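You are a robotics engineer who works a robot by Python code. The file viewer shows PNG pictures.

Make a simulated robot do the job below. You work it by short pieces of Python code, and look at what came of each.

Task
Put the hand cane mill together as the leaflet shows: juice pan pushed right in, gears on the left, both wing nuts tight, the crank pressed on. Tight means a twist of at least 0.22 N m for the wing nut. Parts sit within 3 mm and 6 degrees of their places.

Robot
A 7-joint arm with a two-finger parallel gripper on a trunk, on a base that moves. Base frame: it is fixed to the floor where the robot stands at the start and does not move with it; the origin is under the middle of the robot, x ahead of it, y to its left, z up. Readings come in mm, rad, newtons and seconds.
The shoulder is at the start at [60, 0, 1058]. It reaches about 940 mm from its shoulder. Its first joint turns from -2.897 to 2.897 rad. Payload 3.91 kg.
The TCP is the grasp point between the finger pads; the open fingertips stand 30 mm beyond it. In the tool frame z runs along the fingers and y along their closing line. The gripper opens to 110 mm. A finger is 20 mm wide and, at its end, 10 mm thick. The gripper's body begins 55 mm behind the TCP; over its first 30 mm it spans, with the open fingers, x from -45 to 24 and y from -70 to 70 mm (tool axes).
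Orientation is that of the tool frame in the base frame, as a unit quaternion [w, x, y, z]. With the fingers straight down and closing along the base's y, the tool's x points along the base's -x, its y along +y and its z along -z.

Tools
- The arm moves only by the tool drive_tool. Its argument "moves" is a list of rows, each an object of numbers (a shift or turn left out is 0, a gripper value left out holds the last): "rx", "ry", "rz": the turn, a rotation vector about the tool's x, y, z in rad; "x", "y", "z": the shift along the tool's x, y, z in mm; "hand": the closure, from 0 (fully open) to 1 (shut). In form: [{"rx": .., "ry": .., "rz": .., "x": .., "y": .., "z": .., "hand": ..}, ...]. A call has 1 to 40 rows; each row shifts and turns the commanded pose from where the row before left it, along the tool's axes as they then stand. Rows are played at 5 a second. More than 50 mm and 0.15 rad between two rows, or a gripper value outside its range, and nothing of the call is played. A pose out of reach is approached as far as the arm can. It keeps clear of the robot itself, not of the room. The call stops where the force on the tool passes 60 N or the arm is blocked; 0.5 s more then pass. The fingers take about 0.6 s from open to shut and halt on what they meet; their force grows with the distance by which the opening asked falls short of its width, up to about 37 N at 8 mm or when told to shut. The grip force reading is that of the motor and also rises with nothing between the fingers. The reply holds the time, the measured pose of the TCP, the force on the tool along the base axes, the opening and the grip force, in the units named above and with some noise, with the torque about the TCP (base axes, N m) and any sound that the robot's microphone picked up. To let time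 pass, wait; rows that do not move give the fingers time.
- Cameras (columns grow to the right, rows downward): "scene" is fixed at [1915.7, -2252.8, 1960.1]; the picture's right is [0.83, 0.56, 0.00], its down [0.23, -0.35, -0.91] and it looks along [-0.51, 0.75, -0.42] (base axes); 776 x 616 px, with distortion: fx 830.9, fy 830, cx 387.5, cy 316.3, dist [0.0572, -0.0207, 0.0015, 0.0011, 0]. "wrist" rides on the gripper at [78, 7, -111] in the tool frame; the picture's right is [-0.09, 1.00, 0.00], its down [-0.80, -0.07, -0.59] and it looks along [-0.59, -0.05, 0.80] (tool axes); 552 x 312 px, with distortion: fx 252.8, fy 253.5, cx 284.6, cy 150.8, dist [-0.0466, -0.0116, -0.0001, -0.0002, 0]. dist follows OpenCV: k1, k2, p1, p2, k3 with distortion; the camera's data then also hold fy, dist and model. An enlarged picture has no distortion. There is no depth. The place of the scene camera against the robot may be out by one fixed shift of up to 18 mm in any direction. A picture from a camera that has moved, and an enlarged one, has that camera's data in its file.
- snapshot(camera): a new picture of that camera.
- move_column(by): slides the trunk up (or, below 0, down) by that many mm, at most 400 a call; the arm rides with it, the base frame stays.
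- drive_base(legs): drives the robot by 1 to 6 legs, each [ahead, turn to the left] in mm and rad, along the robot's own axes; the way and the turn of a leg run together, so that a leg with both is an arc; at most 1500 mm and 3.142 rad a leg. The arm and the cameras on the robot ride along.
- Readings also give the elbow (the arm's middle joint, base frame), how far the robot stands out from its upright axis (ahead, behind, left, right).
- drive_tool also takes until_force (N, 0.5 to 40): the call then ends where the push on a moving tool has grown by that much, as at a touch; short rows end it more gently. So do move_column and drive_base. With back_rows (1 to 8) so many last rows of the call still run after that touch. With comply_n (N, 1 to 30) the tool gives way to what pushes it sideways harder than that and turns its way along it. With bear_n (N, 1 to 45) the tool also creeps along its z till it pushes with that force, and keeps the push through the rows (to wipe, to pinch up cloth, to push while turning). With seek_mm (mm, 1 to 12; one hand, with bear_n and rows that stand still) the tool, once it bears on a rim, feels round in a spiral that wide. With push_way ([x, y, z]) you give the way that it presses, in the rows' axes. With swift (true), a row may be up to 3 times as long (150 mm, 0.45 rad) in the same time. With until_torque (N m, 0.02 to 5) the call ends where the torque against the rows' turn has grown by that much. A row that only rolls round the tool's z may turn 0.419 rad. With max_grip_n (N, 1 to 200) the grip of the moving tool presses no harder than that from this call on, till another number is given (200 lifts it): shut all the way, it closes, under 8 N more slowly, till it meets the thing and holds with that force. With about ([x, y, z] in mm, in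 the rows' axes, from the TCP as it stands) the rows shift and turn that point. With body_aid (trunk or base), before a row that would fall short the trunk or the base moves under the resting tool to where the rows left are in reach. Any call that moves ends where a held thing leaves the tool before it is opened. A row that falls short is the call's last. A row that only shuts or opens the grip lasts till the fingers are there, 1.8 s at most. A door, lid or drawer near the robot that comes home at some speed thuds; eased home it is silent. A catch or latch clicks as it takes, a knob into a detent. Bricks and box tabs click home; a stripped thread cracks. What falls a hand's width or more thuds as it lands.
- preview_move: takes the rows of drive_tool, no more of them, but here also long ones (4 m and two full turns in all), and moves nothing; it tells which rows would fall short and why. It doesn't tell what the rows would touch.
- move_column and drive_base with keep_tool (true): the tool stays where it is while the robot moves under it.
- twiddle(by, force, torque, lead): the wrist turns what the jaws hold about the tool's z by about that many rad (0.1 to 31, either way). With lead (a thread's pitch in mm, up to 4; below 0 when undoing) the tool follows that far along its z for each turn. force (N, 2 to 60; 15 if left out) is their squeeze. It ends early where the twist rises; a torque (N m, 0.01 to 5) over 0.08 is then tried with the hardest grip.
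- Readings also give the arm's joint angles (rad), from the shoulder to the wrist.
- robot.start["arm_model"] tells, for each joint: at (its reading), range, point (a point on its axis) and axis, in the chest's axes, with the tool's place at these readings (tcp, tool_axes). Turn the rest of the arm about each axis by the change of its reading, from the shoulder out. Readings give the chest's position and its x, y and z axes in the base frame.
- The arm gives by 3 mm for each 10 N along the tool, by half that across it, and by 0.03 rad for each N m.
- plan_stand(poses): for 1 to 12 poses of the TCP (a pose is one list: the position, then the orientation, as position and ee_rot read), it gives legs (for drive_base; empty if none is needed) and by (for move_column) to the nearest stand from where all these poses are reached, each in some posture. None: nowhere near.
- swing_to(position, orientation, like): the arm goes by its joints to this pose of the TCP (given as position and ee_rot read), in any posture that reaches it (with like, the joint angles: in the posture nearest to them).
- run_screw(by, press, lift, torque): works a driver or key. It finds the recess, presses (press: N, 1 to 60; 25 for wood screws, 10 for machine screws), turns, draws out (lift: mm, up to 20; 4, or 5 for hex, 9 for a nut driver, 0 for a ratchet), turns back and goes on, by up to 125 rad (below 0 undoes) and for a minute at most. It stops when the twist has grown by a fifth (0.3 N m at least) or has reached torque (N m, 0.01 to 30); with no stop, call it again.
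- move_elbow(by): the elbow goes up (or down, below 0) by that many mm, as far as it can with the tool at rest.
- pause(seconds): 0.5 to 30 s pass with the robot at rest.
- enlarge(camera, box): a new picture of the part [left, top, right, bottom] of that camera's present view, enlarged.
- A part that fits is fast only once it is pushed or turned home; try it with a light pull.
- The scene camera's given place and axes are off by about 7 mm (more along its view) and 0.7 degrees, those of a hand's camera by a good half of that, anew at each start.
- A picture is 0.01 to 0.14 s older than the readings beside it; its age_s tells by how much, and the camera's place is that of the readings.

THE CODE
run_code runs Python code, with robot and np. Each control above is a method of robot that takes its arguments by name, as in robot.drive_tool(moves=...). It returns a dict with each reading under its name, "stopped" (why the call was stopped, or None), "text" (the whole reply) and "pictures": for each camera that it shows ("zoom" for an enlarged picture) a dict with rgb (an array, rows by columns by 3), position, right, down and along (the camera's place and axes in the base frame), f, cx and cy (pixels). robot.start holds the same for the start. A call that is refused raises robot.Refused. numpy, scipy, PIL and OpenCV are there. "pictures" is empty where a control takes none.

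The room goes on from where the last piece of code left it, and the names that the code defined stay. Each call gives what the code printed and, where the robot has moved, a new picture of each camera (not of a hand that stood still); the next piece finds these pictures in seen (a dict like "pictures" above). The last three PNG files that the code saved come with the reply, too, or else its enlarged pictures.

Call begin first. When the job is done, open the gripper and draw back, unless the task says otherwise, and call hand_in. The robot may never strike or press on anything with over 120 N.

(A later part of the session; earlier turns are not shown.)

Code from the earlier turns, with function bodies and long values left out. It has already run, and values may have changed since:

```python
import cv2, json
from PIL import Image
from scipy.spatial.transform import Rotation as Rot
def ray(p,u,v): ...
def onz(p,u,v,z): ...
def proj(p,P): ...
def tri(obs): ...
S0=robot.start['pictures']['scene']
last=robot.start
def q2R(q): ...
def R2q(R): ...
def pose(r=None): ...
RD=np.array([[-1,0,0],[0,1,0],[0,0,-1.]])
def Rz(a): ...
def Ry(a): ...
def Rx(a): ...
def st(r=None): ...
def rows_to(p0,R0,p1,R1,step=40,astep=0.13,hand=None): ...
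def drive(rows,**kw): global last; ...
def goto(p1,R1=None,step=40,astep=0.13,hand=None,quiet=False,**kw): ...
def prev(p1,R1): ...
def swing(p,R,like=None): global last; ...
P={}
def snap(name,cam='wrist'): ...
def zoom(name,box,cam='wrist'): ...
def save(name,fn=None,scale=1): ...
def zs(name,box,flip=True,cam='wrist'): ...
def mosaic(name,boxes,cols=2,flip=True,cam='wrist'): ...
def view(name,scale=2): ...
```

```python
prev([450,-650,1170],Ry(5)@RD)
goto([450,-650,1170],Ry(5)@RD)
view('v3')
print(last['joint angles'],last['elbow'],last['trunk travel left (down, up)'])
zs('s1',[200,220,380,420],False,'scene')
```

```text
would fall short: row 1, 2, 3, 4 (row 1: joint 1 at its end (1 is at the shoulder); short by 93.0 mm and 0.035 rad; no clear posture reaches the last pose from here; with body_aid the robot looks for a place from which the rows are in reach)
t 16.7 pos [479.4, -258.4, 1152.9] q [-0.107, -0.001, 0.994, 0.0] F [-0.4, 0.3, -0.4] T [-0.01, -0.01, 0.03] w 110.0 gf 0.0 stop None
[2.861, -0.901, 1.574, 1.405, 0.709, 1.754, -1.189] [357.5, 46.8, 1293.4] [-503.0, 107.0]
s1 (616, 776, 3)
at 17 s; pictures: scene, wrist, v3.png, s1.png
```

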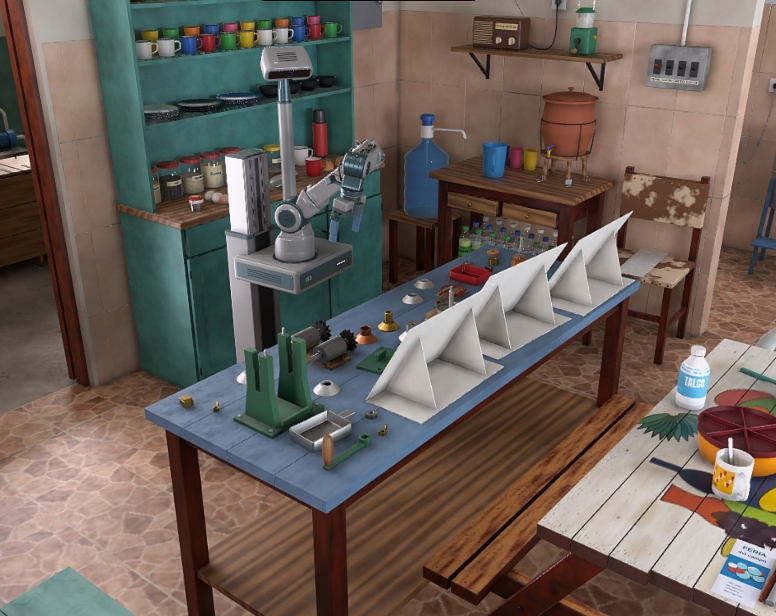

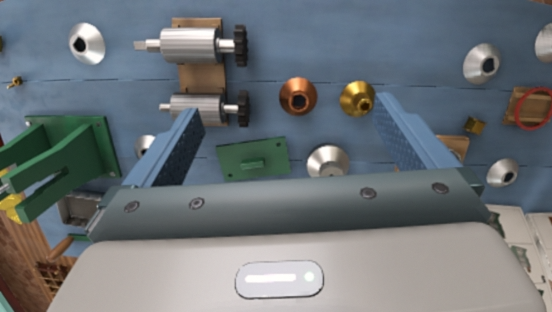

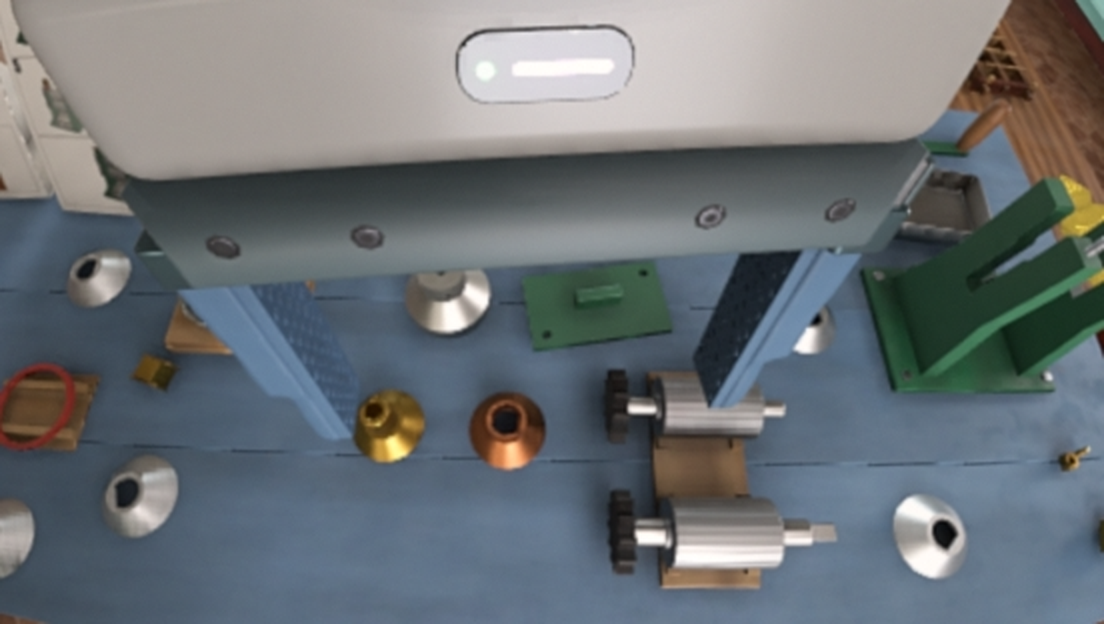

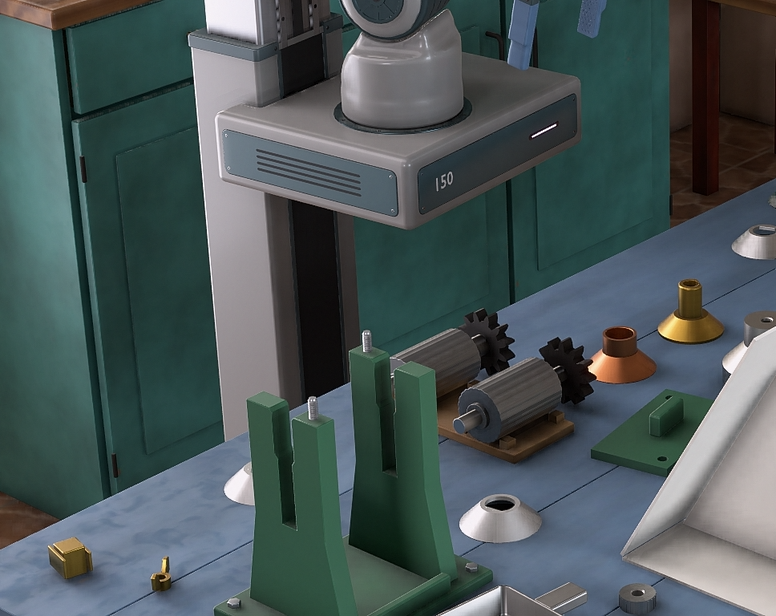

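```python
from scipy.optimize import least_squares
AM=robot.start['arm_model']
q0=np.array(AM['at']);QR=np.array(AM['range'])
def fk(q,chest=None,full=False):
    R=np.eye(3);t=np.zeros(3);pts=[]
    for i in range(7):
        a=np.array(AM['axis'][i]);a/=np.linalg.norm(a);p=np.array(AM['point'][i])
        pts.append(R@p+t)
        Ri=Rot.from_rotvec(a*(q[i]-q0[i])).as_matrix()
        t=t+R@(p-Ri@p);R=R@Ri
    cp,cR=chest if chest is not None else chest_now()
    T=cp+cR@(R@np.array(AM['tcp'])+t);RR=cR@R@np.array(AM['tool_axes']).T
    if full: return T,RR,np.array([cp+cR@p for p in pts])
    return T,RR
def chest_now(): return np.array(last['chest position']),np.array(last['chest axes']).T
def ik(p,R,seed=None,chest=None,w3=0.3):
    best=None
    seeds=[seed] if seed is not None else [[a,0.5,0,1.4,b,1.2*s,c] for a in (0.,1.) for b,s in ((0,1),(1.5,1),(-1.5,1),(0,-1)) for c in (-2,0,2)]
    out=[]
    for s in seeds:
        s=np.clip(np.array(s,float),QR[:,0]+0.02,QR[:,1]-0.02)
        def f(q):
            T,RR=fk(q,chest)
            return np.r_[(T-p)/5,Rot.from_matrix(RR.T@R).as_rotvec()*60,w3*q[2]]
        r=least_squares(f,s,bounds=(QR[:,0]+0.01,QR[:,1]-0.01),max_nfev=60)
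        e=np.linalg.norm(r.fun[:6]);m=np.min(np.minimum(r.x-QR[:,0],QR[:,1]-r.x))
        out.append((e>0.2,-round(min(m,0.5),1),abs(r.x[4]),e,r.x))
    out.sort(key=lambda a:a[:4])
    return out[0][4],out[0][3]
print(fk(np.array(last['joint angles'])),last['position'])
q,e=ik(np.array([450,-400,1200]),Ry(5)@RD);print(q,e)
swing([450,-400,1200],Ry(5)@RD,like=[float(a) for a in q])
```

```text
(array([ 478.778, -257.321, 1151.188]), array([[-0.977, -0.003, -0.212],
       [-0.003,  1.   , -0.   ],
       [ 0.212,  0.   , -0.977]])) [479.4, -258.4, 1152.9]
[ 0.777  0.523 -0.     1.052 -0.061  1.628 -0.778] 3.7566611245220886e-11
t 21.7 pos [450.1, -399.2, 1200.7] q [-0.043, 0.0, 0.999, 0.002] F [-0.7, -0.2, -0.3] T [-0.01, -0.02, 0.0] w 110.0 gf 0.0 stop None
[0.791, 0.518, 0.024, 1.059, -0.07, 1.627, -0.77] [214.9, -158.2, 1367.6]
at 22 s; pictures: scene, wrist
```

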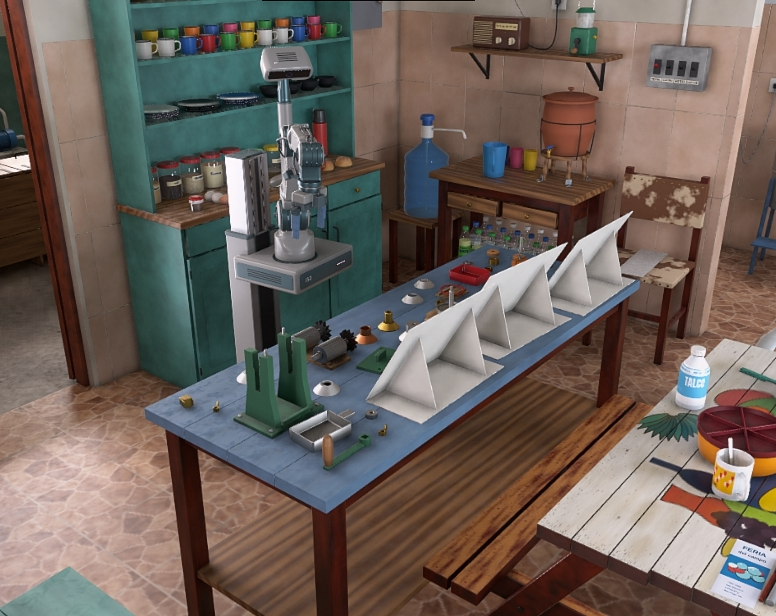

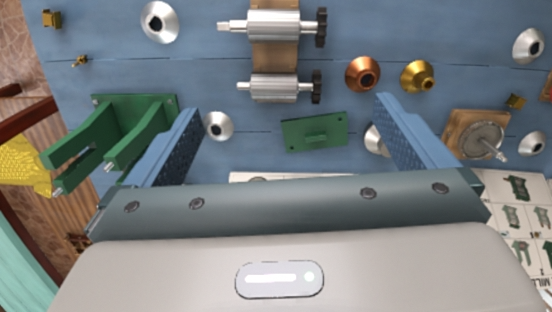

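```python
view('v4')
goto([450,-650,1170],Ry(-5)@RD)
view('v5')
goto([330,-400,1150],Ry(35)@RD)
view('v6')
print(last['joint angles'],last['elbow'],last['trunk travel left (down, up)'])
```

```text
t 23.1 pos [451.1, -526.5, 1182.8] q [0.0, 0.0, 1.0, -0.002] F [-0.2, 0.0, 0.0] T [-0.02, 0.02, 0.01] w 110.0 gf 0.1 stop None
t 25.0 pos [328.1, -397.1, 1151.3] q [-0.299, -0.003, 0.954, 0.001] F [0.1, -0.4, 0.6] T [-0.01, 0.02, 0.0] w 110.0 gf 0.0 stop None
[0.679, 0.476, -0.183, 1.374, -0.368, 1.707, -0.84] [215.6, -136.3, 1376.7] [-503.0, 107.0]
at 25 s; pictures: scene, wrist, v4.png, v5.png, v6.png
```

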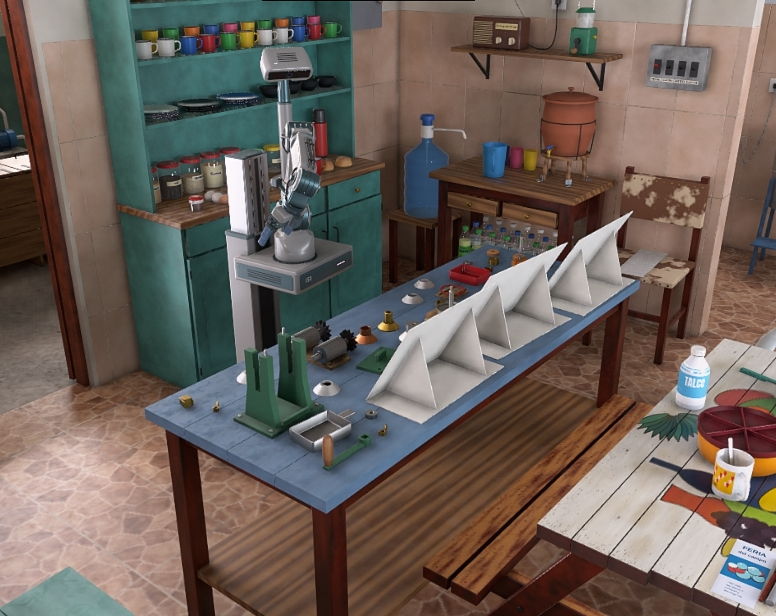

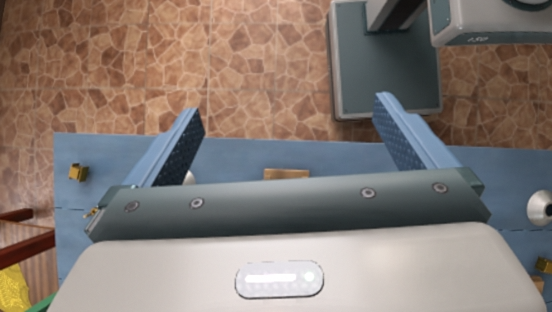

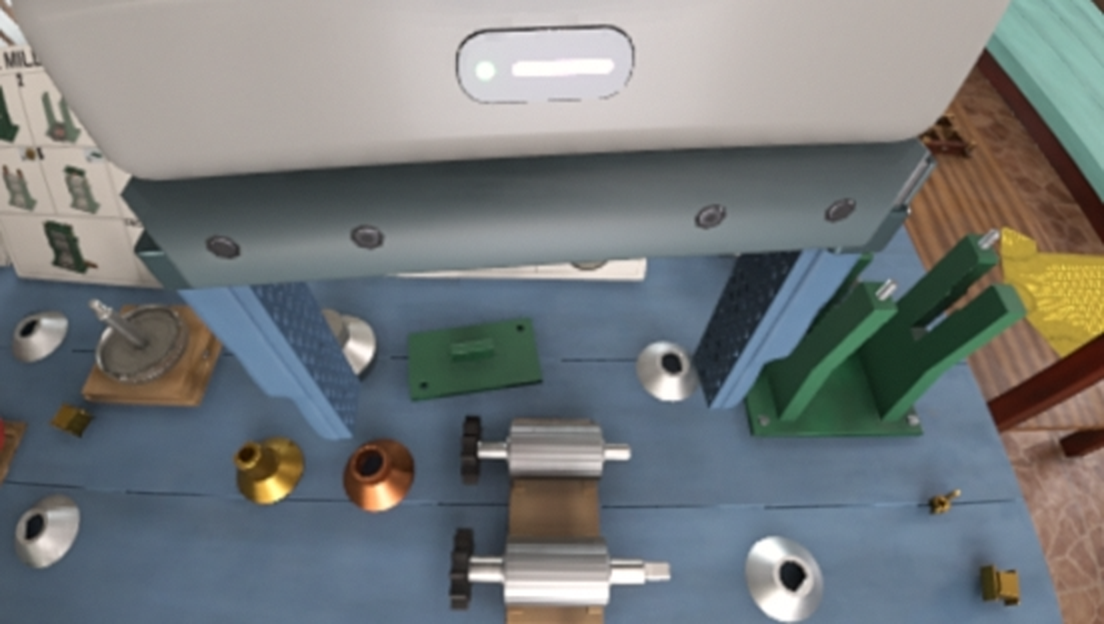

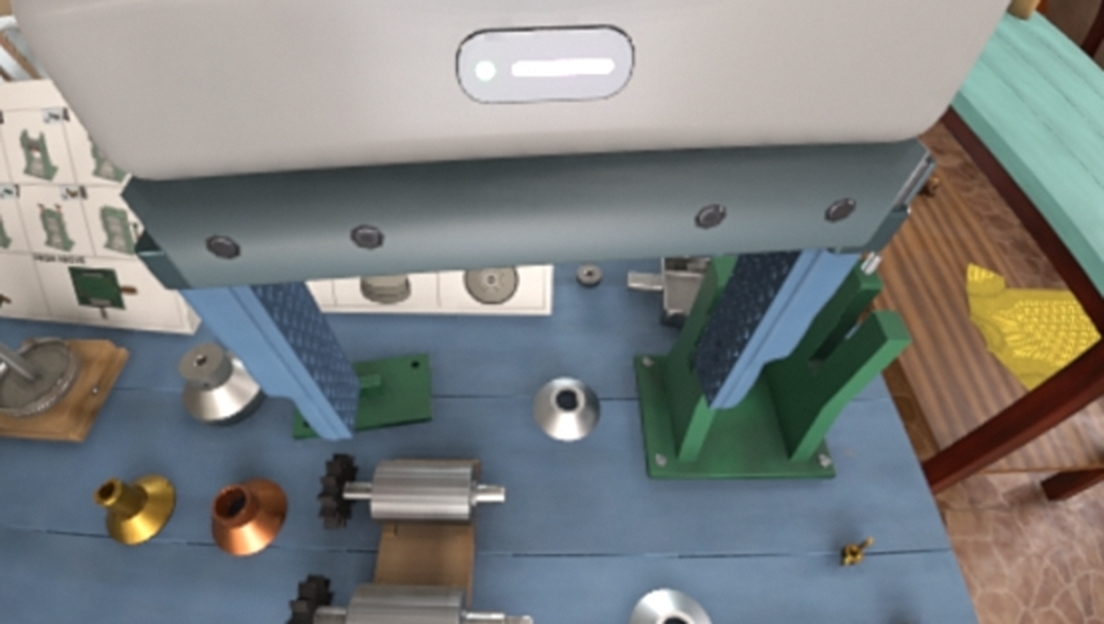

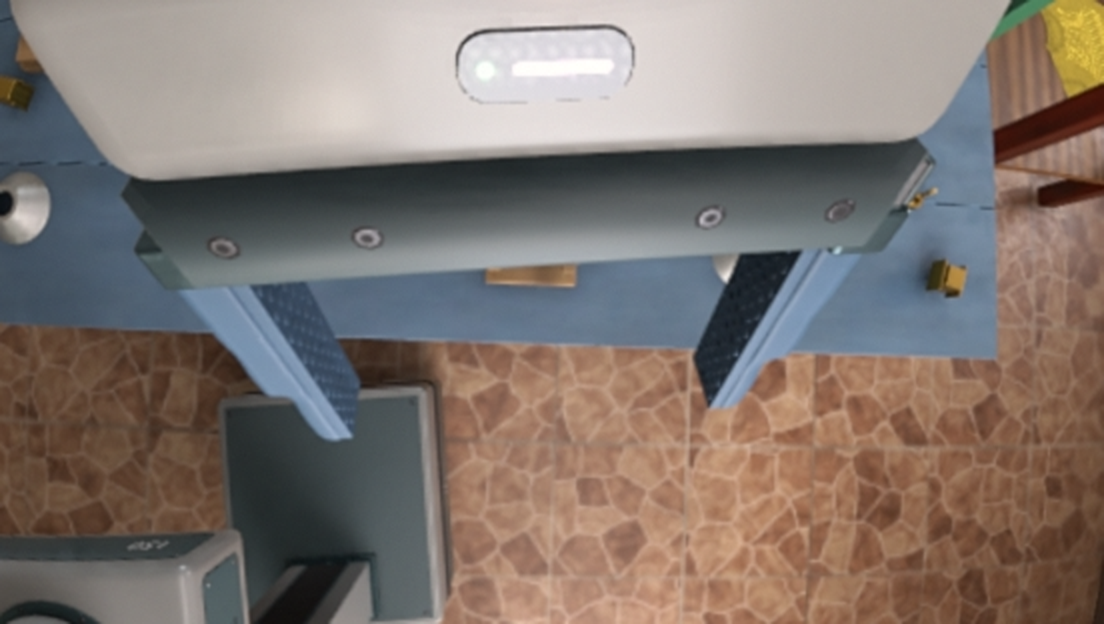

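```python
def fv(name,X,Y): return (P[name],(1102.5-X)/2,(622.5-Y)/2)
print('base corner nearL',tri([fv('v4',752,435),fv('v5',648,478),fv('v3',893,393),fv('v2',903,388)]))
print('base corner nearR',tri([fv('v4',922,435),fv('v5',833,477),fv('v3',1053,391),fv('v2',1062,389)]))
print('hole',tri([fv('v4',520,328),fv('v5',415,365),fv('v2',652,271),fv('v1',972,250)]))
print('hole',tri([fv('v4',424,385),fv('v2',555,333),fv('v1',909,307)]))
for z in (760,780,800):
    print(z,onz(*fv('v6',996,358),z),onz(*fv('v6',0,323),z),onz(*fv('v6',985,80),z), onz(S0,145,409,z))
for z in (150,200,250):
    print(z,onz(*fv('v6',222,400),z),onz(*fv('v6',435,385),z),onz(*fv('v6',440,620),z))
```

```text
base corner nearL (array([ 539.998, -650.811,  784.138]), array([1.427, 1.037, 2.78 , 1.029]))
base corner nearR (array([ 519.361, -841.936,  789.939]), array([0.992, 1.181, 1.114, 1.423]))
hole (array([ 696.687, -407.145,  786.885]), array([1.464, 0.209, 1.508, 0.924]))
hole (array([ 631.103, -291.548,  784.897]), array([1.458, 1.236, 1.51 ]))
760 [ 265.23  -947.296  760.   ] [377.036 157.771 760.   ] [ 594.771 -976.797  760.   ] [ 248.614 -974.715  760.   ]
780 [ 267.574 -926.184  780.   ] [375.136 136.937 780.   ] [ 584.607 -954.566  780.   ] [ 276.396 -996.014  780.   ]
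800 [ 269.919 -905.072  800.   ] [373.237 116.103 800.   ] [ 574.443 -932.334  800.   ] [  304.179 -1017.314   800.   ]
150 [229.147 256.442 150.   ] [ 231.584 -218.965  150.   ] [-292.695 -194.716  150.   ]
200 [233.45  227.964 200.   ] [ 235.781 -226.536  200.   ] [-265.441 -203.353  200.   ]
250 [237.754 199.485 250.   ] [ 239.977 -234.106  250.   ] [-238.187 -211.99   250.   ]
at 25 s; pictures: none, as the robot has not moved
```

```python
for i in range(5):
    r=robot.snapshot(camera='wrist');p=r['pictures']['wrist'];print(r.get('position'),r.get('ee_rot'),p['position'],p['along'])
print(r['text'])
for i in range(4):
    r=robot.pause(seconds=0.5);print(r['position'],r['ee_rot'],r['force'],r['wrist_torque'],r['robot x, y, heading'],r['chest position'])
print(r['text'])
print('cabinet',onz(S0,185,388,0),onz(S0,140,372,0),onz(S0,383,292,0))
print('green table',onz(S0,68,567,750),onz(S0,68,567,450),'bench',onz(S0,423,567,450),onz(S0,468,590,450),'white table',onz(S0,537,525,750))
for n,(u,v) in dict(crankhub=(365,441),crankend=(328,466),nut2=(384,432),pan=(322,432),nut1=(217,409),block1=(186,404),frame=(281,418)).items(): print(n,onz(S0,u,v,785))
```

```text
None None [ 327.  -391.1 1286.9] [ 0.029 -0.049 -0.998]
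None None [ 327.  -391.1 1286.9] [ 0.029 -0.049 -0.998]
None None [ 327.  -391.1 1286.9] [ 0.029 -0.049 -0.998]
None None [ 327.  -391.1 1286.9] [ 0.029 -0.049 -0.998]
None None [ 327.  -391.1 1286.9] [ 0.029 -0.049 -0.998]
taken
[328.2, -397.2, 1151.3] [-0.299, -0.003, 0.954, 0.001] [-0.7, -0.5, 0.6] [0.02, -0.01, 0.03] [1.1, 4.3, 0.004] [-0.6, 0.8, 1056.1]
[328.3, -397.3, 1151.3] [-0.299, -0.003, 0.954, 0.001] [-0.2, -0.2, -0.2] [0.01, 0.01, 0.01] [1.1, 4.3, 0.004] [-0.6, 0.8, 1056.1]
[328.3, -397.3, 1151.3] [-0.299, -0.003, 0.954, 0.001] [0.4, 0.0, 0.3] [-0.01, 0.02, -0.01] [1.1, 4.3, 0.004] [-0.6, 0.8, 1056.1]
[328.3, -397.3, 1151.3] [-0.299, -0.003, 0.954, 0.001] [0.1, 0.3, -0.2] [-0.02, -0.04, 0.02] [1.1, 4.3, 0.004] [-0.6, 0.8, 1056.1]
time: 27.0
position: [328.3, -397.3, 1151.3]
ee_rot: [-0.299, -0.003, 0.954, 0.001]
force: [0.1, 0.3, -0.2]
mean force: [-0.28, -0.13, -0.13]
wrist_torque: [-0.02, -0.04, 0.02]
grip_width: 110.0
gripper_force: 0.1
joint angles: [0.681, 0.478, -0.183, 1.37, -0.367, 1.709, -0.84]
elbow: [215.6, -136.3, 1376.7]
trunk travel left (down, up): [-503.0, 107.0]
robot x, y, heading: [1.1, 4.3, 0.004]
stands out: [512.0, 250.0, 258.0, 469.0]
chest position: [-0.6, 0.8, 1056.1]
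chest axes: [[1.0, 0.0, 0.0], [0.0, 1.0, 0.0001], [0.0, -0.0001, 1.0]]
cabinet [-798.814   68.916    0.   ] [-1098.826    59.116     0.   ] [-672.367 1551.103    0.   ]
green table [  595.026 -1483.485   750.   ] [  267.613 -1292.761   450.   ] bench [1039.276 -782.237  450.   ] [1176.619 -789.344  450.   ] white table [1353.716 -815.546  750.   ]
crankhub [ 869.832 -798.744  785.   ]
crankend [ 858.297 -937.58   785.   ]
nut2 [ 886.454 -737.069  785.   ]
pan [ 753.049 -826.516  785.   ]
nut1 [ 445.439 -894.008  785.   ]
block1 [ 356.061 -921.705  785.   ]
frame [ 620.008 -833.181  785.   ]
at 27 s; pictures: scene, wrist
```

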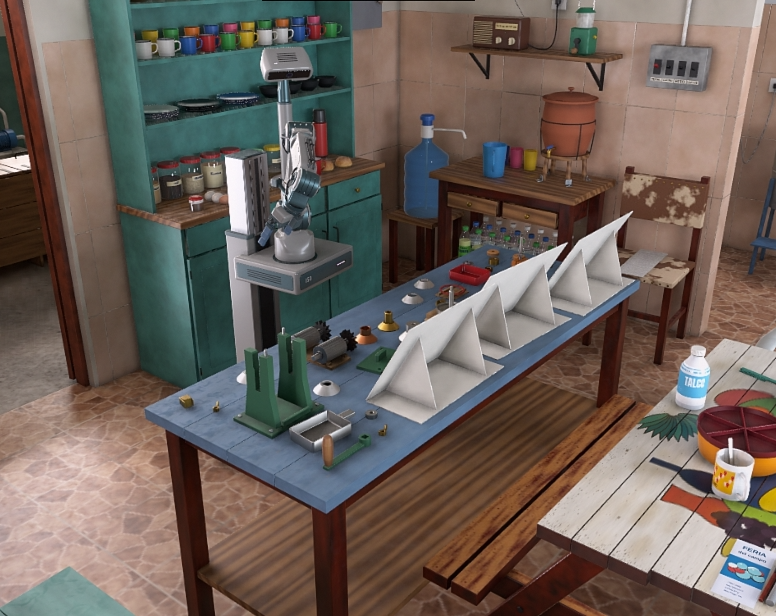

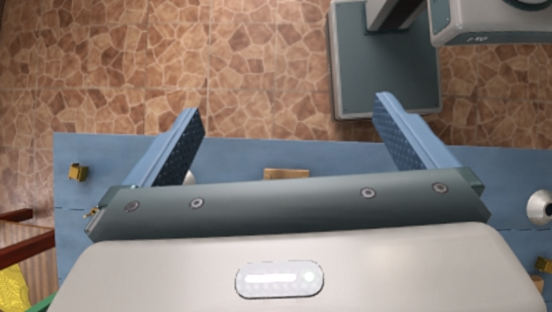

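```python
b2=onz(*fv('v1',553,347),790);print(b2)
goto([450,-100,1120],RD)
goto([b2[0]-20,b2[1],950],RD)
print(last['joint angles'])
import time
t=time.time();p=zoom('z',[200,10,384,114]);print(time.time()-t,{k:v for k,v in p.items() if k!='rgb'},p['rgb'].shape)
p=snap('a');print({k:v for k,v in p.items() if k!='rgb'})
save('z')
```

```text
[616.154 115.064 790.   ]
t 29.3 pos [452.2, -102.1, 1117.2] q [-0.002, 0.002, 1.0, -0.001] F [-0.3, 0.5, -0.3] T [0.04, 0.01, -0.02] w 110.0 gf 0.0 stop None
t 32.0 pos [596.9, 112.4, 952.5] q [-0.002, 0.002, 1.0, 0.0] F [0.2, -0.2, 0.6] T [0.02, 0.01, -0.02] w 110.0 gf 0.1 stop None
[-0.068, 0.625, 0.194, 1.621, -0.143, 0.911, 0.318]
0.8099336624145508 {'position': array([ 520.5,  120.2, 1063.6]), 'right': array([ 0.091,  0.996, -0.   ]), 'down': array([ 0.803, -0.074,  0.592]), 'along': array([ 0.589, -0.054, -0.806]), 'f': 740.2, 'cx': 253.4, 'cy': 422.0, 'age_s': 0.1} (315, 552, 3)
{'position': array([ 520.5,  120.2, 1063.6]), 'right': array([ 0.091,  0.996, -0.   ]), 'down': array([ 0.803, -0.074,  0.592]), 'along': array([ 0.589, -0.054, -0.806]), 'f': 252.8, 'cx': 284.6, 'cy': 150.8, 'fy': 253.5, 'dist': array([-0.047, -0.012, -0.   , -0.   ,  0.   ]), 'model': 'radial', 'age_s': 0.1}
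at 32 s; pictures: scene, wrist, z.png
```

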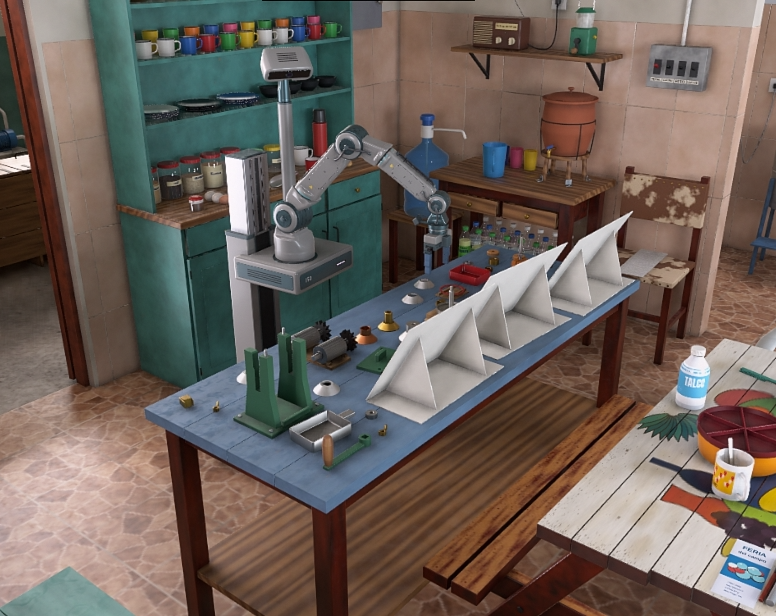

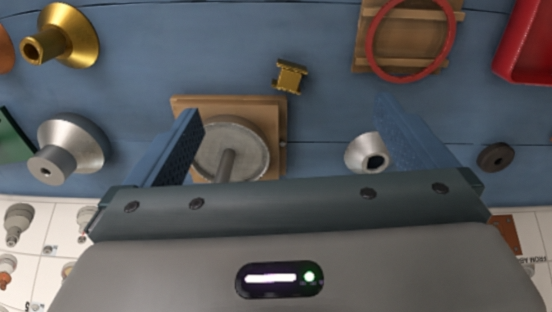

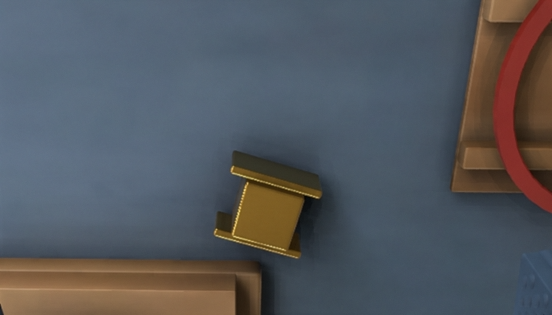

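```python
# nominal camera in the tool frame
p=P['a'];tp,tR=pose()
Cn=tR.T@(p['position']-tp);Rn=tR.T@np.stack([p['right'],p['down'],p['along']],1);print(Cn,Rn)
def camR(p): return np.stack([p['right'],p['down'],p['along']],1)
def look(target,dist,R,px=(285,65)):
    d=Rn@np.array([(px[0]-284.6)/252.8,(px[1]-150.8)/253.5,1]);d/=np.linalg.norm(d)
    return np.array(target)-R@(Cn+d*dist)
LC=np.array([900,90,885.])
cal=[]
for az,el,roll in [(0,30,0),(0,10,0),(0,45,0),(30,30,0),(-30,30,0),(0,45,-50),(0,55,-100),(0,60,-140),(0,45,50),(0,55,100),(0,60,140)]:
    R=Rz(az)@Ry(-el)@RD@Rz(roll);pp=look(LC,340,R);q,e=ik(pp,R)
    print(az,el,roll,pp.round(),q.round(2),round(e,2));cal.append((pp,R))
```

```text
[  76.874    7.493 -110.793] [[-0.088 -0.801 -0.593]
 [ 0.996 -0.07  -0.052]
 [-0.    -0.595  0.804]]
0 30 0 [ 770.   91. 1056.] [-0.15  0.7  -0.    1.23 -0.12  0.69  0.22] 0.0
0 10 0 [ 837.   91. 1090.] [-0.13  1.17 -0.04  0.21  0.01  1.52  0.12] 8.08
0 45 0 [ 731.   91. 1017.] [-0.34  0.59 -0.23  1.68 -0.13  0.11  0.32] 0.0
30 30 0 [ 787.   26. 1056.] [ 0.04  0.78  0.    1.09  0.36  0.85 -0.75] 0.0
-30 30 0 [ 788.  156. 1056.] [-0.31  0.9  -0.    0.86 -0.44  1.05  0.99] 0.0
0 45 -50 [ 737.   70. 1023.] [-0.22  0.58 -0.13  1.66 -0.27  0.13 -0.48] 0.01
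0 55 -100 [ 728.   63. 1010.] [-0.13  0.57 -0.    1.82  0.48 -0.23 -2.14] 0.0
0 60 -140 [ 726.   72. 1009.] [-0.15  0.58 -0.    1.86  0.36 -0.36 -2.71] 0.0
0 45 50 [ 738.  111. 1024.] [-0.38  0.6  -0.24  1.63 -0.19  0.15  1.28] 0.0
0 55 100 [ 729.  116. 1012.] [-0.23  0.59 -0.    1.78  0.84 -0.25  1.06] 0.0
0 60 140 [ 726.  106. 1010.] [-0.21  0.59 -0.    1.84  0.53 -0.37  2.05] 0.0
at 32 s; pictures: none, as the robot has not moved
```

```python
def settle():
    global last
    last=robot.pause(seconds=0.5);return last
def gz(name,box):
    p=zoom(name,box);p['tp'],p['tR']=pose();return p
goto([600,100,1080],RD,quiet=True)
names=[]
for i,(az,el,roll,dist) in enumerate([(0,30,0,340),(0,18,0,360),(30,30,0,340),(0,32,-50,340),(0,35,-100,340),(0,38,-150,340),(0,32,-50,400),(-25,30,0,340),(0,32,50,340),(0,35,100,340),(0,38,150,340),(0,30,70,400),(0,32,0,300)]):
    R=Rz(az)@Ry(-el)@RD@Rz(roll);pp=look(LC,dist,R)
    goto(pp,R,quiet=True);settle()
    p=gz(f'c{i}',[170,0,400,130]);names.append(f'c{i}')
    print(i,pp.round(),last['position'],last['joint angles'],p['tR'].T@(p['position']-p['tp']),Rot.from_matrix(Rn.T@p['tR'].T@camR(p)).as_rotvec()*1000)
M=np.zeros((315*4,552*4,3),np.uint8)
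for i,n in enumerate(names): M[(i//4)*315:(i//4+1)*315,(i%4)*552:(i%4+1)*552]=P[n]['rgb']
Image.fromarray(M).resize((1380,788)).save('m.png')
```

```text
0 [ 770.   91. 1056.] [766.0, 91.7, 1059.8] [-0.082, 0.688, 0.119, 1.253, -0.243, 0.693, 0.297] [  77.681    8.043 -110.667] [1.678 0.154 0.063]
1 [ 797.   92. 1095.] [799.8, 90.1, 1096.7] [-0.086, 0.958, 0.162, 0.593, -0.187, 1.283, 0.182] [  79.44     9.072 -110.807] [ 2.407 -4.201  1.54 ]
2 [ 787.   26. 1056.] [787.0, 28.1, 1056.4] [0.258, 0.81, 0.438, 1.1, -0.073, 0.819, -0.503] [  78.297    8.043 -111.313] [ 3.196 -0.217 -0.322]
3 [ 772.   70. 1056.] [769.8, 70.2, 1055.9] [0.058, 0.698, 0.295, 1.279, -0.412, 0.663, -0.494] [  76.871    6.855 -110.537] [ 1.168  0.592 -2.637]
4 [ 781.   63. 1062.] [780.6, 64.4, 1061.2] [0.164, 0.724, 0.464, 1.281, -0.623, 0.646, -1.25] [  79.037    6.768 -110.824] [0.081 2.159 1.978]
5 [ 787.   76. 1067.] [789.0, 75.1, 1066.6] [0.23, 0.759, 0.614, 1.281, -0.824, 0.648, -1.983] [  77.732    5.727 -111.789] [-1.775  0.118  1.935]
6 [ 731.   57. 1098.] [730.3, 56.1, 1096.1] [0.099, 0.545, 0.302, 1.424, -0.365, 0.654, -0.524] [  77.782    7.49  -112.35 ] [ 1.496 -1.02  -1.755]
7 [ 783.  146. 1056.] [782.6, 146.9, 1057.8] [-0.344, 0.843, -0.108, 0.974, -0.321, 0.948, 0.864] [  79.374    7.066 -111.517] [ 0.176 -3.318 -2.389]
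8 [ 773.  111. 1057.] [774.2, 111.9, 1055.4] [-0.225, 0.712, -0.07, 1.229, -0.096, 0.658, 1.117] [  78.934    8.33  -110.987] [ 3.152 -1.207  0.815]
9 [ 783.  116. 1063.] [782.9, 115.0, 1063.5] [-0.344, 0.719, -0.274, 1.236, 0.136, 0.606, 1.845] [  78.707    5.283 -112.679] [-1.358 -0.774 -1.654]
10 [ 788.  103. 1067.] [787.4, 102.7, 1068.5] [-0.447, 0.735, -0.482, 1.265, 0.379, 0.56, 2.548] [  78.306    5.934 -111.369] [-1.103  1.641  1.16 ]
11 [ 754.  133. 1112.] [752.6, 133.3, 1111.1] [-0.335, 0.642, -0.199, 1.192, 0.026, 0.799, 1.415] [  79.57     5.772 -110.084] [ 1.361 -1.493  1.208]
12 [ 795.   90. 1026.] [794.5, 89.8, 1027.5] [-0.082, 0.787, 0.115, 1.176, -0.269, 0.646, 0.318] [  78.603    8.738 -110.529] [ 1.564 -1.455  0.57 ]
at 65 s; pictures: scene, wrist, m.png
```

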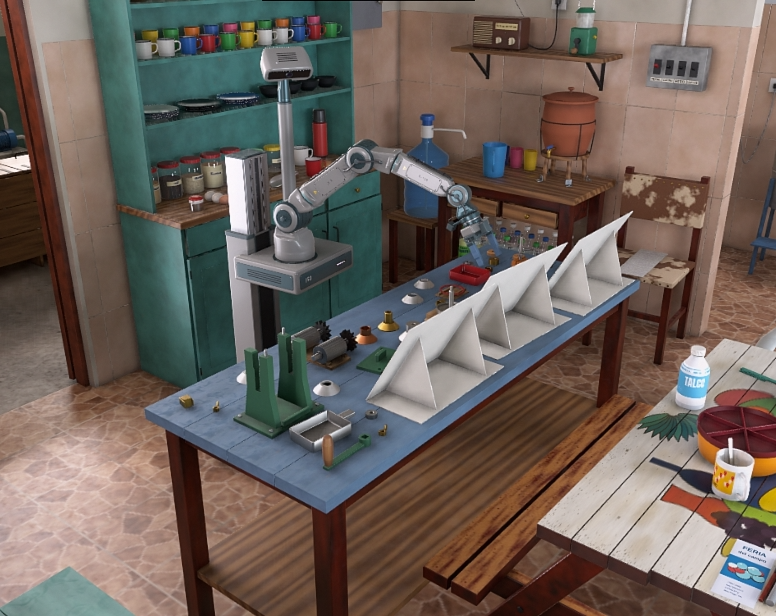

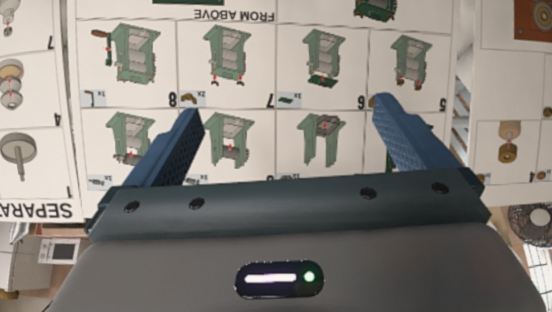

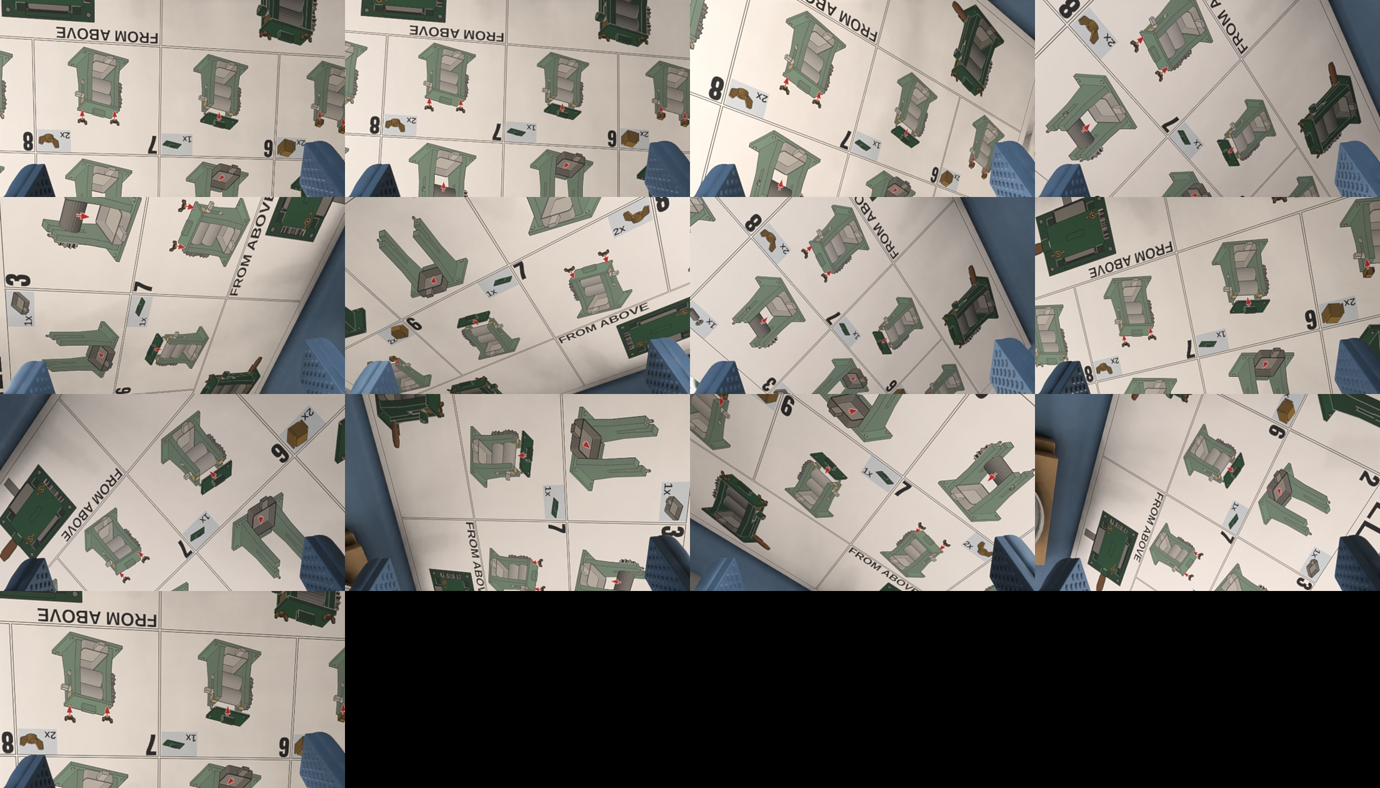

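```python
sift=cv2.SIFT_create(contrastThreshold=0.02,enable_precise_upscale=True) if 'enable_precise_upscale' in (cv2.SIFT_create.__doc__ or '') else cv2.SIFT_create(contrastThreshold=0.02)
print('enable_precise_upscale' in (cv2.SIFT_create.__doc__ or ''))
kd={n:sift.detectAndCompute(cv2.cvtColor(P[n]['rgb'],cv2.COLOR_RGB2GRAY),None) for n in names}
bf=cv2.BFMatcher();pairs=[]
for i,a in enumerate(names):
    for b in names[i+1:]:
        m=[x for x,y in bf.knnMatch(kd[a][1],kd[b][1],k=2) if x.distance<0.8*y.distance]
        A=np.array([kd[a][0][x.queryIdx].pt for x in m]);B=np.array([kd[b][0][x.trainIdx].pt for x in m])
        k=(A[:,1]<230)|((A[:,0]>100)&(A[:,0]<460));A=A[k];B=B[k]
        H,inl=cv2.findHomography(A,B,cv2.RANSAC,1.0)
        if H is None or inl.sum()<20: continue
        inl=inl[:,0]>0;A=A[inl];idx=np.random.permutation(len(A))[:20]
        pairs.append((a,b,A[idx],cv2.perspectiveTransform(A[idx][None],H)[0]))
print(len(pairs))
def campose(p,x,src):
    if src=='cam': R=camR(p);c=p['position']
    elif src=='tcp': R=p['tR']@Rn;c=p['tp']+p['tR']@np.array([78,7,-111.])
    return c+R@x[:3],R@Rot.from_rotvec(x[3:6]/1000).as_matrix()
def resid(x,src,per=None):
    n=Rot.from_rotvec([0,x[6],x[7]]).apply([-0.75,0,0.66]);n/=np.linalg.norm(n);d0=n@LC+x[8];out=[]
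    cp={k:campose(P[k],x[:6]+(per[names.index(k)] if per is not None else 0),src) for k in names}
    for a,b,A,B in pairs:
        X=[]
        for k,U in ((a,A),(b,B)):
            p=P[k];c,R=cp[k];D=np.c_[(U[:,0]-p['cx'])/p['f'],(U[:,1]-p['cy'])/p['f'],np.ones(len(U))]@R.T
            X.append(c+D*((d0-n@c)/(D@n))[:,None])
        out.append((X[0]-X[1]).ravel())
    return np.concatenate(out)
sol={}
for src in ('cam','tcp'):
    print(src,'before',np.sqrt(np.mean(least_squares(lambda y:resid(np.r_[np.zeros(6),y],src),np.zeros(3)).fun**2)))
    r=least_squares(resid,np.zeros(9),args=(src,));sol[src]=r.x
    print(src,r.x,np.sqrt(np.mean(r.fun**2)))
```

```text
True
78
cam before 1.5250146727320681
cam [ -3.346   4.026  -3.921  -1.124  14.109 -20.073  -0.201  -0.177  27.744] 0.6144150929512308
tcp before 1.4641537147502686
tcp [  0.68    3.124  -2.235   1.668 -12.199  17.831  -0.202  -0.2    24.825] 0.6345324518605535
at 65 s; pictures: none, as the robot has not moved
```

```python
def meanR(Rs): return Rot.from_matrix(np.array(Rs)).mean().as_matrix()
Cn=np.array([78.3,7.1,-111.2])
Rn=meanR([P[n]['tR'].T@camR(P[n]) for n in names]);print(Rn)
def campose(p,x,src):
    if src=='cam': R=meanR([camR(p)]);c=p['position']
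    elif src=='tcp': R=p['tR']@Rn;c=p['tp']+p['tR']@Cn
    else:
        R=meanR([camR(p),p['tR']@Rn]);c=(p['position']+p['tp']+p['tR']@Cn)/2
    return c+R@x[:3],R@Rot.from_rotvec(x[3:6]/1000).as_matrix()
base={s:{k:campose(P[k],np.zeros(6),s) for k in names} for s in ('cam','tcp','avg')}
def resid2(x,src):
    per=x[9:].reshape(-1,6)
    n=Rot.from_rotvec([0,x[6],x[7]]).apply([-0.75,0,0.66]);n/=np.linalg.norm(n);d0=n@LC+x[8];out=[]
    cp={}
    for i,k in enumerate(names):
        c,R=base[src][k];y=x[:6]+per[i];cp[k]=(c+R@y[:3],R@Rot.from_rotvec(y[3:]/1000).as_matrix())
    for a,b,A,B in pairs:
        p=P[a];c,R=cp[a];D=np.c_[(A[:,0]-p['cx'])/p['f'],(A[:,1]-p['cy'])/p['f'],np.ones(len(A))]@R.T
        X=c+D*((d0-n@c)/(D@n))[:,None]
        p=P[b];c,R=cp[b];Y=(X-c)@R
        out.append((np.c_[Y[:,0]/Y[:,2]*p['f']+p['cx'],Y[:,1]/Y[:,2]*p['f']+p['cy']]-B).ravel()/0.5)
    return np.concatenate(out+[(per/np.array([.7,.7,.7,1.7,1.7,1.7])).ravel(),x[:3]/3,x[3:6]/5])
for src in ('cam','tcp','avg'):
    r=least_squares(resid2,np.r_[np.zeros(6),-0.2,-0.18,26,np.zeros(6*len(names))],args=(src,));sol[src]=r.x
    cov=np.linalg.pinv(r.jac.T@r.jac)
    print(src,r.x[:9],'sd',np.sqrt(np.diag(cov))[:6],'px',0.5*np.sqrt(np.mean(r.fun[:-84]**2)),'per',r.x[9:].reshape(-1,6).std(0))
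    print('  in tool',Rn@r.x[:3],Rn@r.x[3:6])
```

```text
[[-0.088 -0.801 -0.592]
 [ 0.996 -0.071 -0.052]
 [ 0.    -0.594  0.804]]
cam [-0.991  2.122 -0.178 -0.749  0.748 -1.994 -0.202 -0.191 25.369] sd [0.347 0.941 2.02  0.622 1.699 2.479] px 0.12293073740631963 per [0.532 0.574 0.622 1.326 1.006 0.693]
  in tool [-1.508 -1.128 -1.405] [ 0.647 -0.694 -2.048]
tcp [-0.975  1.251  0.878 -1.274 -1.15   1.692 -0.203 -0.193 23.626] sd [0.347 0.943 2.023 0.622 1.7   2.481] px 0.12266336591224436 per [0.535 0.455 0.416 1.193 1.071 1.514]
  in tool [-1.436 -1.105 -0.038] [ 0.031 -1.277  2.044]
avg [-0.984  1.683  0.361 -1.012 -0.199 -0.155 -0.202 -0.192 24.498] sd [0.347 0.942 2.022 0.622 1.7   2.48 ] px 0.12250259855822432 per [0.444 0.395 0.408 1.179 0.913 0.867]
  in tool [-1.476 -1.118 -0.71 ] [ 0.34  -0.986 -0.007]
at 65 s; pictures: none, as the robot has not moved
```

```python
XC=sol['avg'][:6].copy()
def fix(p):
    # corrected camera: mean of the two pose sources plus the mount error
    c,R=campose(p,XC,'avg');o=dict(p);o['position']=c;o['right'],o['down'],o['along']=R.T;return o
def toolcam(p):
    o=dict(p);o['position']=Cn+Rn@XC[:3];o['right'],o['down'],o['along']=(Rn@Rot.from_rotvec(XC[3:]/1000).as_matrix()).T;return o
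def draw(p,pts=(),lines=(),scale=2,col=(255,0,0),im=None):
    if im is None: im=cv2.resize(p['rgb'],None,fx=scale,fy=scale,interpolation=cv2.INTER_CUBIC)
    f=lambda X:(proj(p,X)+0.5)*scale-0.5
    for X in pts:
        u=f(X)[0];cv2.drawMarker(im,(int(round(u[0])),int(round(u[1]))),col,cv2.MARKER_CROSS,9,1)
    for L in lines:
        u=f(L);cv2.polylines(im,[np.round(u*16).astype(np.int32)],False,col,1,cv2.LINE_AA,4)
    return im
def hand(h,n=4,**kw):
    r=drive([dict(hand=h)]+[dict(x=0)]*(n-1),**kw);st();return r
goto([700,90,1060],Ry(-30)@RD,quiet=True)
ims=[]
def fl(w,s): return [[[10,s*w/2,-30],[10,s*w/2,30],[-10,s*w/2,30],[-10,s*w/2,-30]],[[10,s*w/2,30],[10,s*(w/2+10),30]]]
for h,boxes in ((0,[[150,90,240,160],[345,75,435,145]]),(0.8,[[225,85,345,155]]),(1,[[225,85,345,155]])):
    hand(h);w=last['grip_width']
    for b in boxes:
        p=gz('f',b);P[f'f{len(ims)}']=p;ims.append(draw(toolcam(p),lines=fl(w,1)+fl(w,-1),scale=1))
hand(0)
Image.fromarray(np.vstack([np.hstack(ims[:2]),np.hstack(ims[2:])])).save('m.png')
```

```text
t 67.4 pos [698.1, 90.8, 1061.3] q [0.26, -0.001, 0.966, 0.0] F [0.2, -0.4, -1.3] T [-0.01, 0.01, -0.01] w 110.0 gf 0.0 stop None
t 69.0 pos [698.3, 91.0, 1060.9] q [0.26, -0.001, 0.966, 0.0] F [-0.6, -0.9, 0.8] T [0.02, -0.05, -0.03] w 22.2 gf 0.0 stop None
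t 70.2 pos [698.4, 91.1, 1060.8] q [0.26, -0.001, 0.966, 0.0] F [1.0, -1.0, -0.1] T [-0.01, -0.02, -0.01] w 0.0 gf 29.0 stop None
t 71.8 pos [698.5, 90.7, 1060.9] q [0.259, -0.001, 0.966, 0.0] F [0.0, 0.3, 0.6] T [0.02, -0.01, 0.02] w 110.1 gf 0.0 stop None
at 72 s; pictures: scene, wrist, m.png
```

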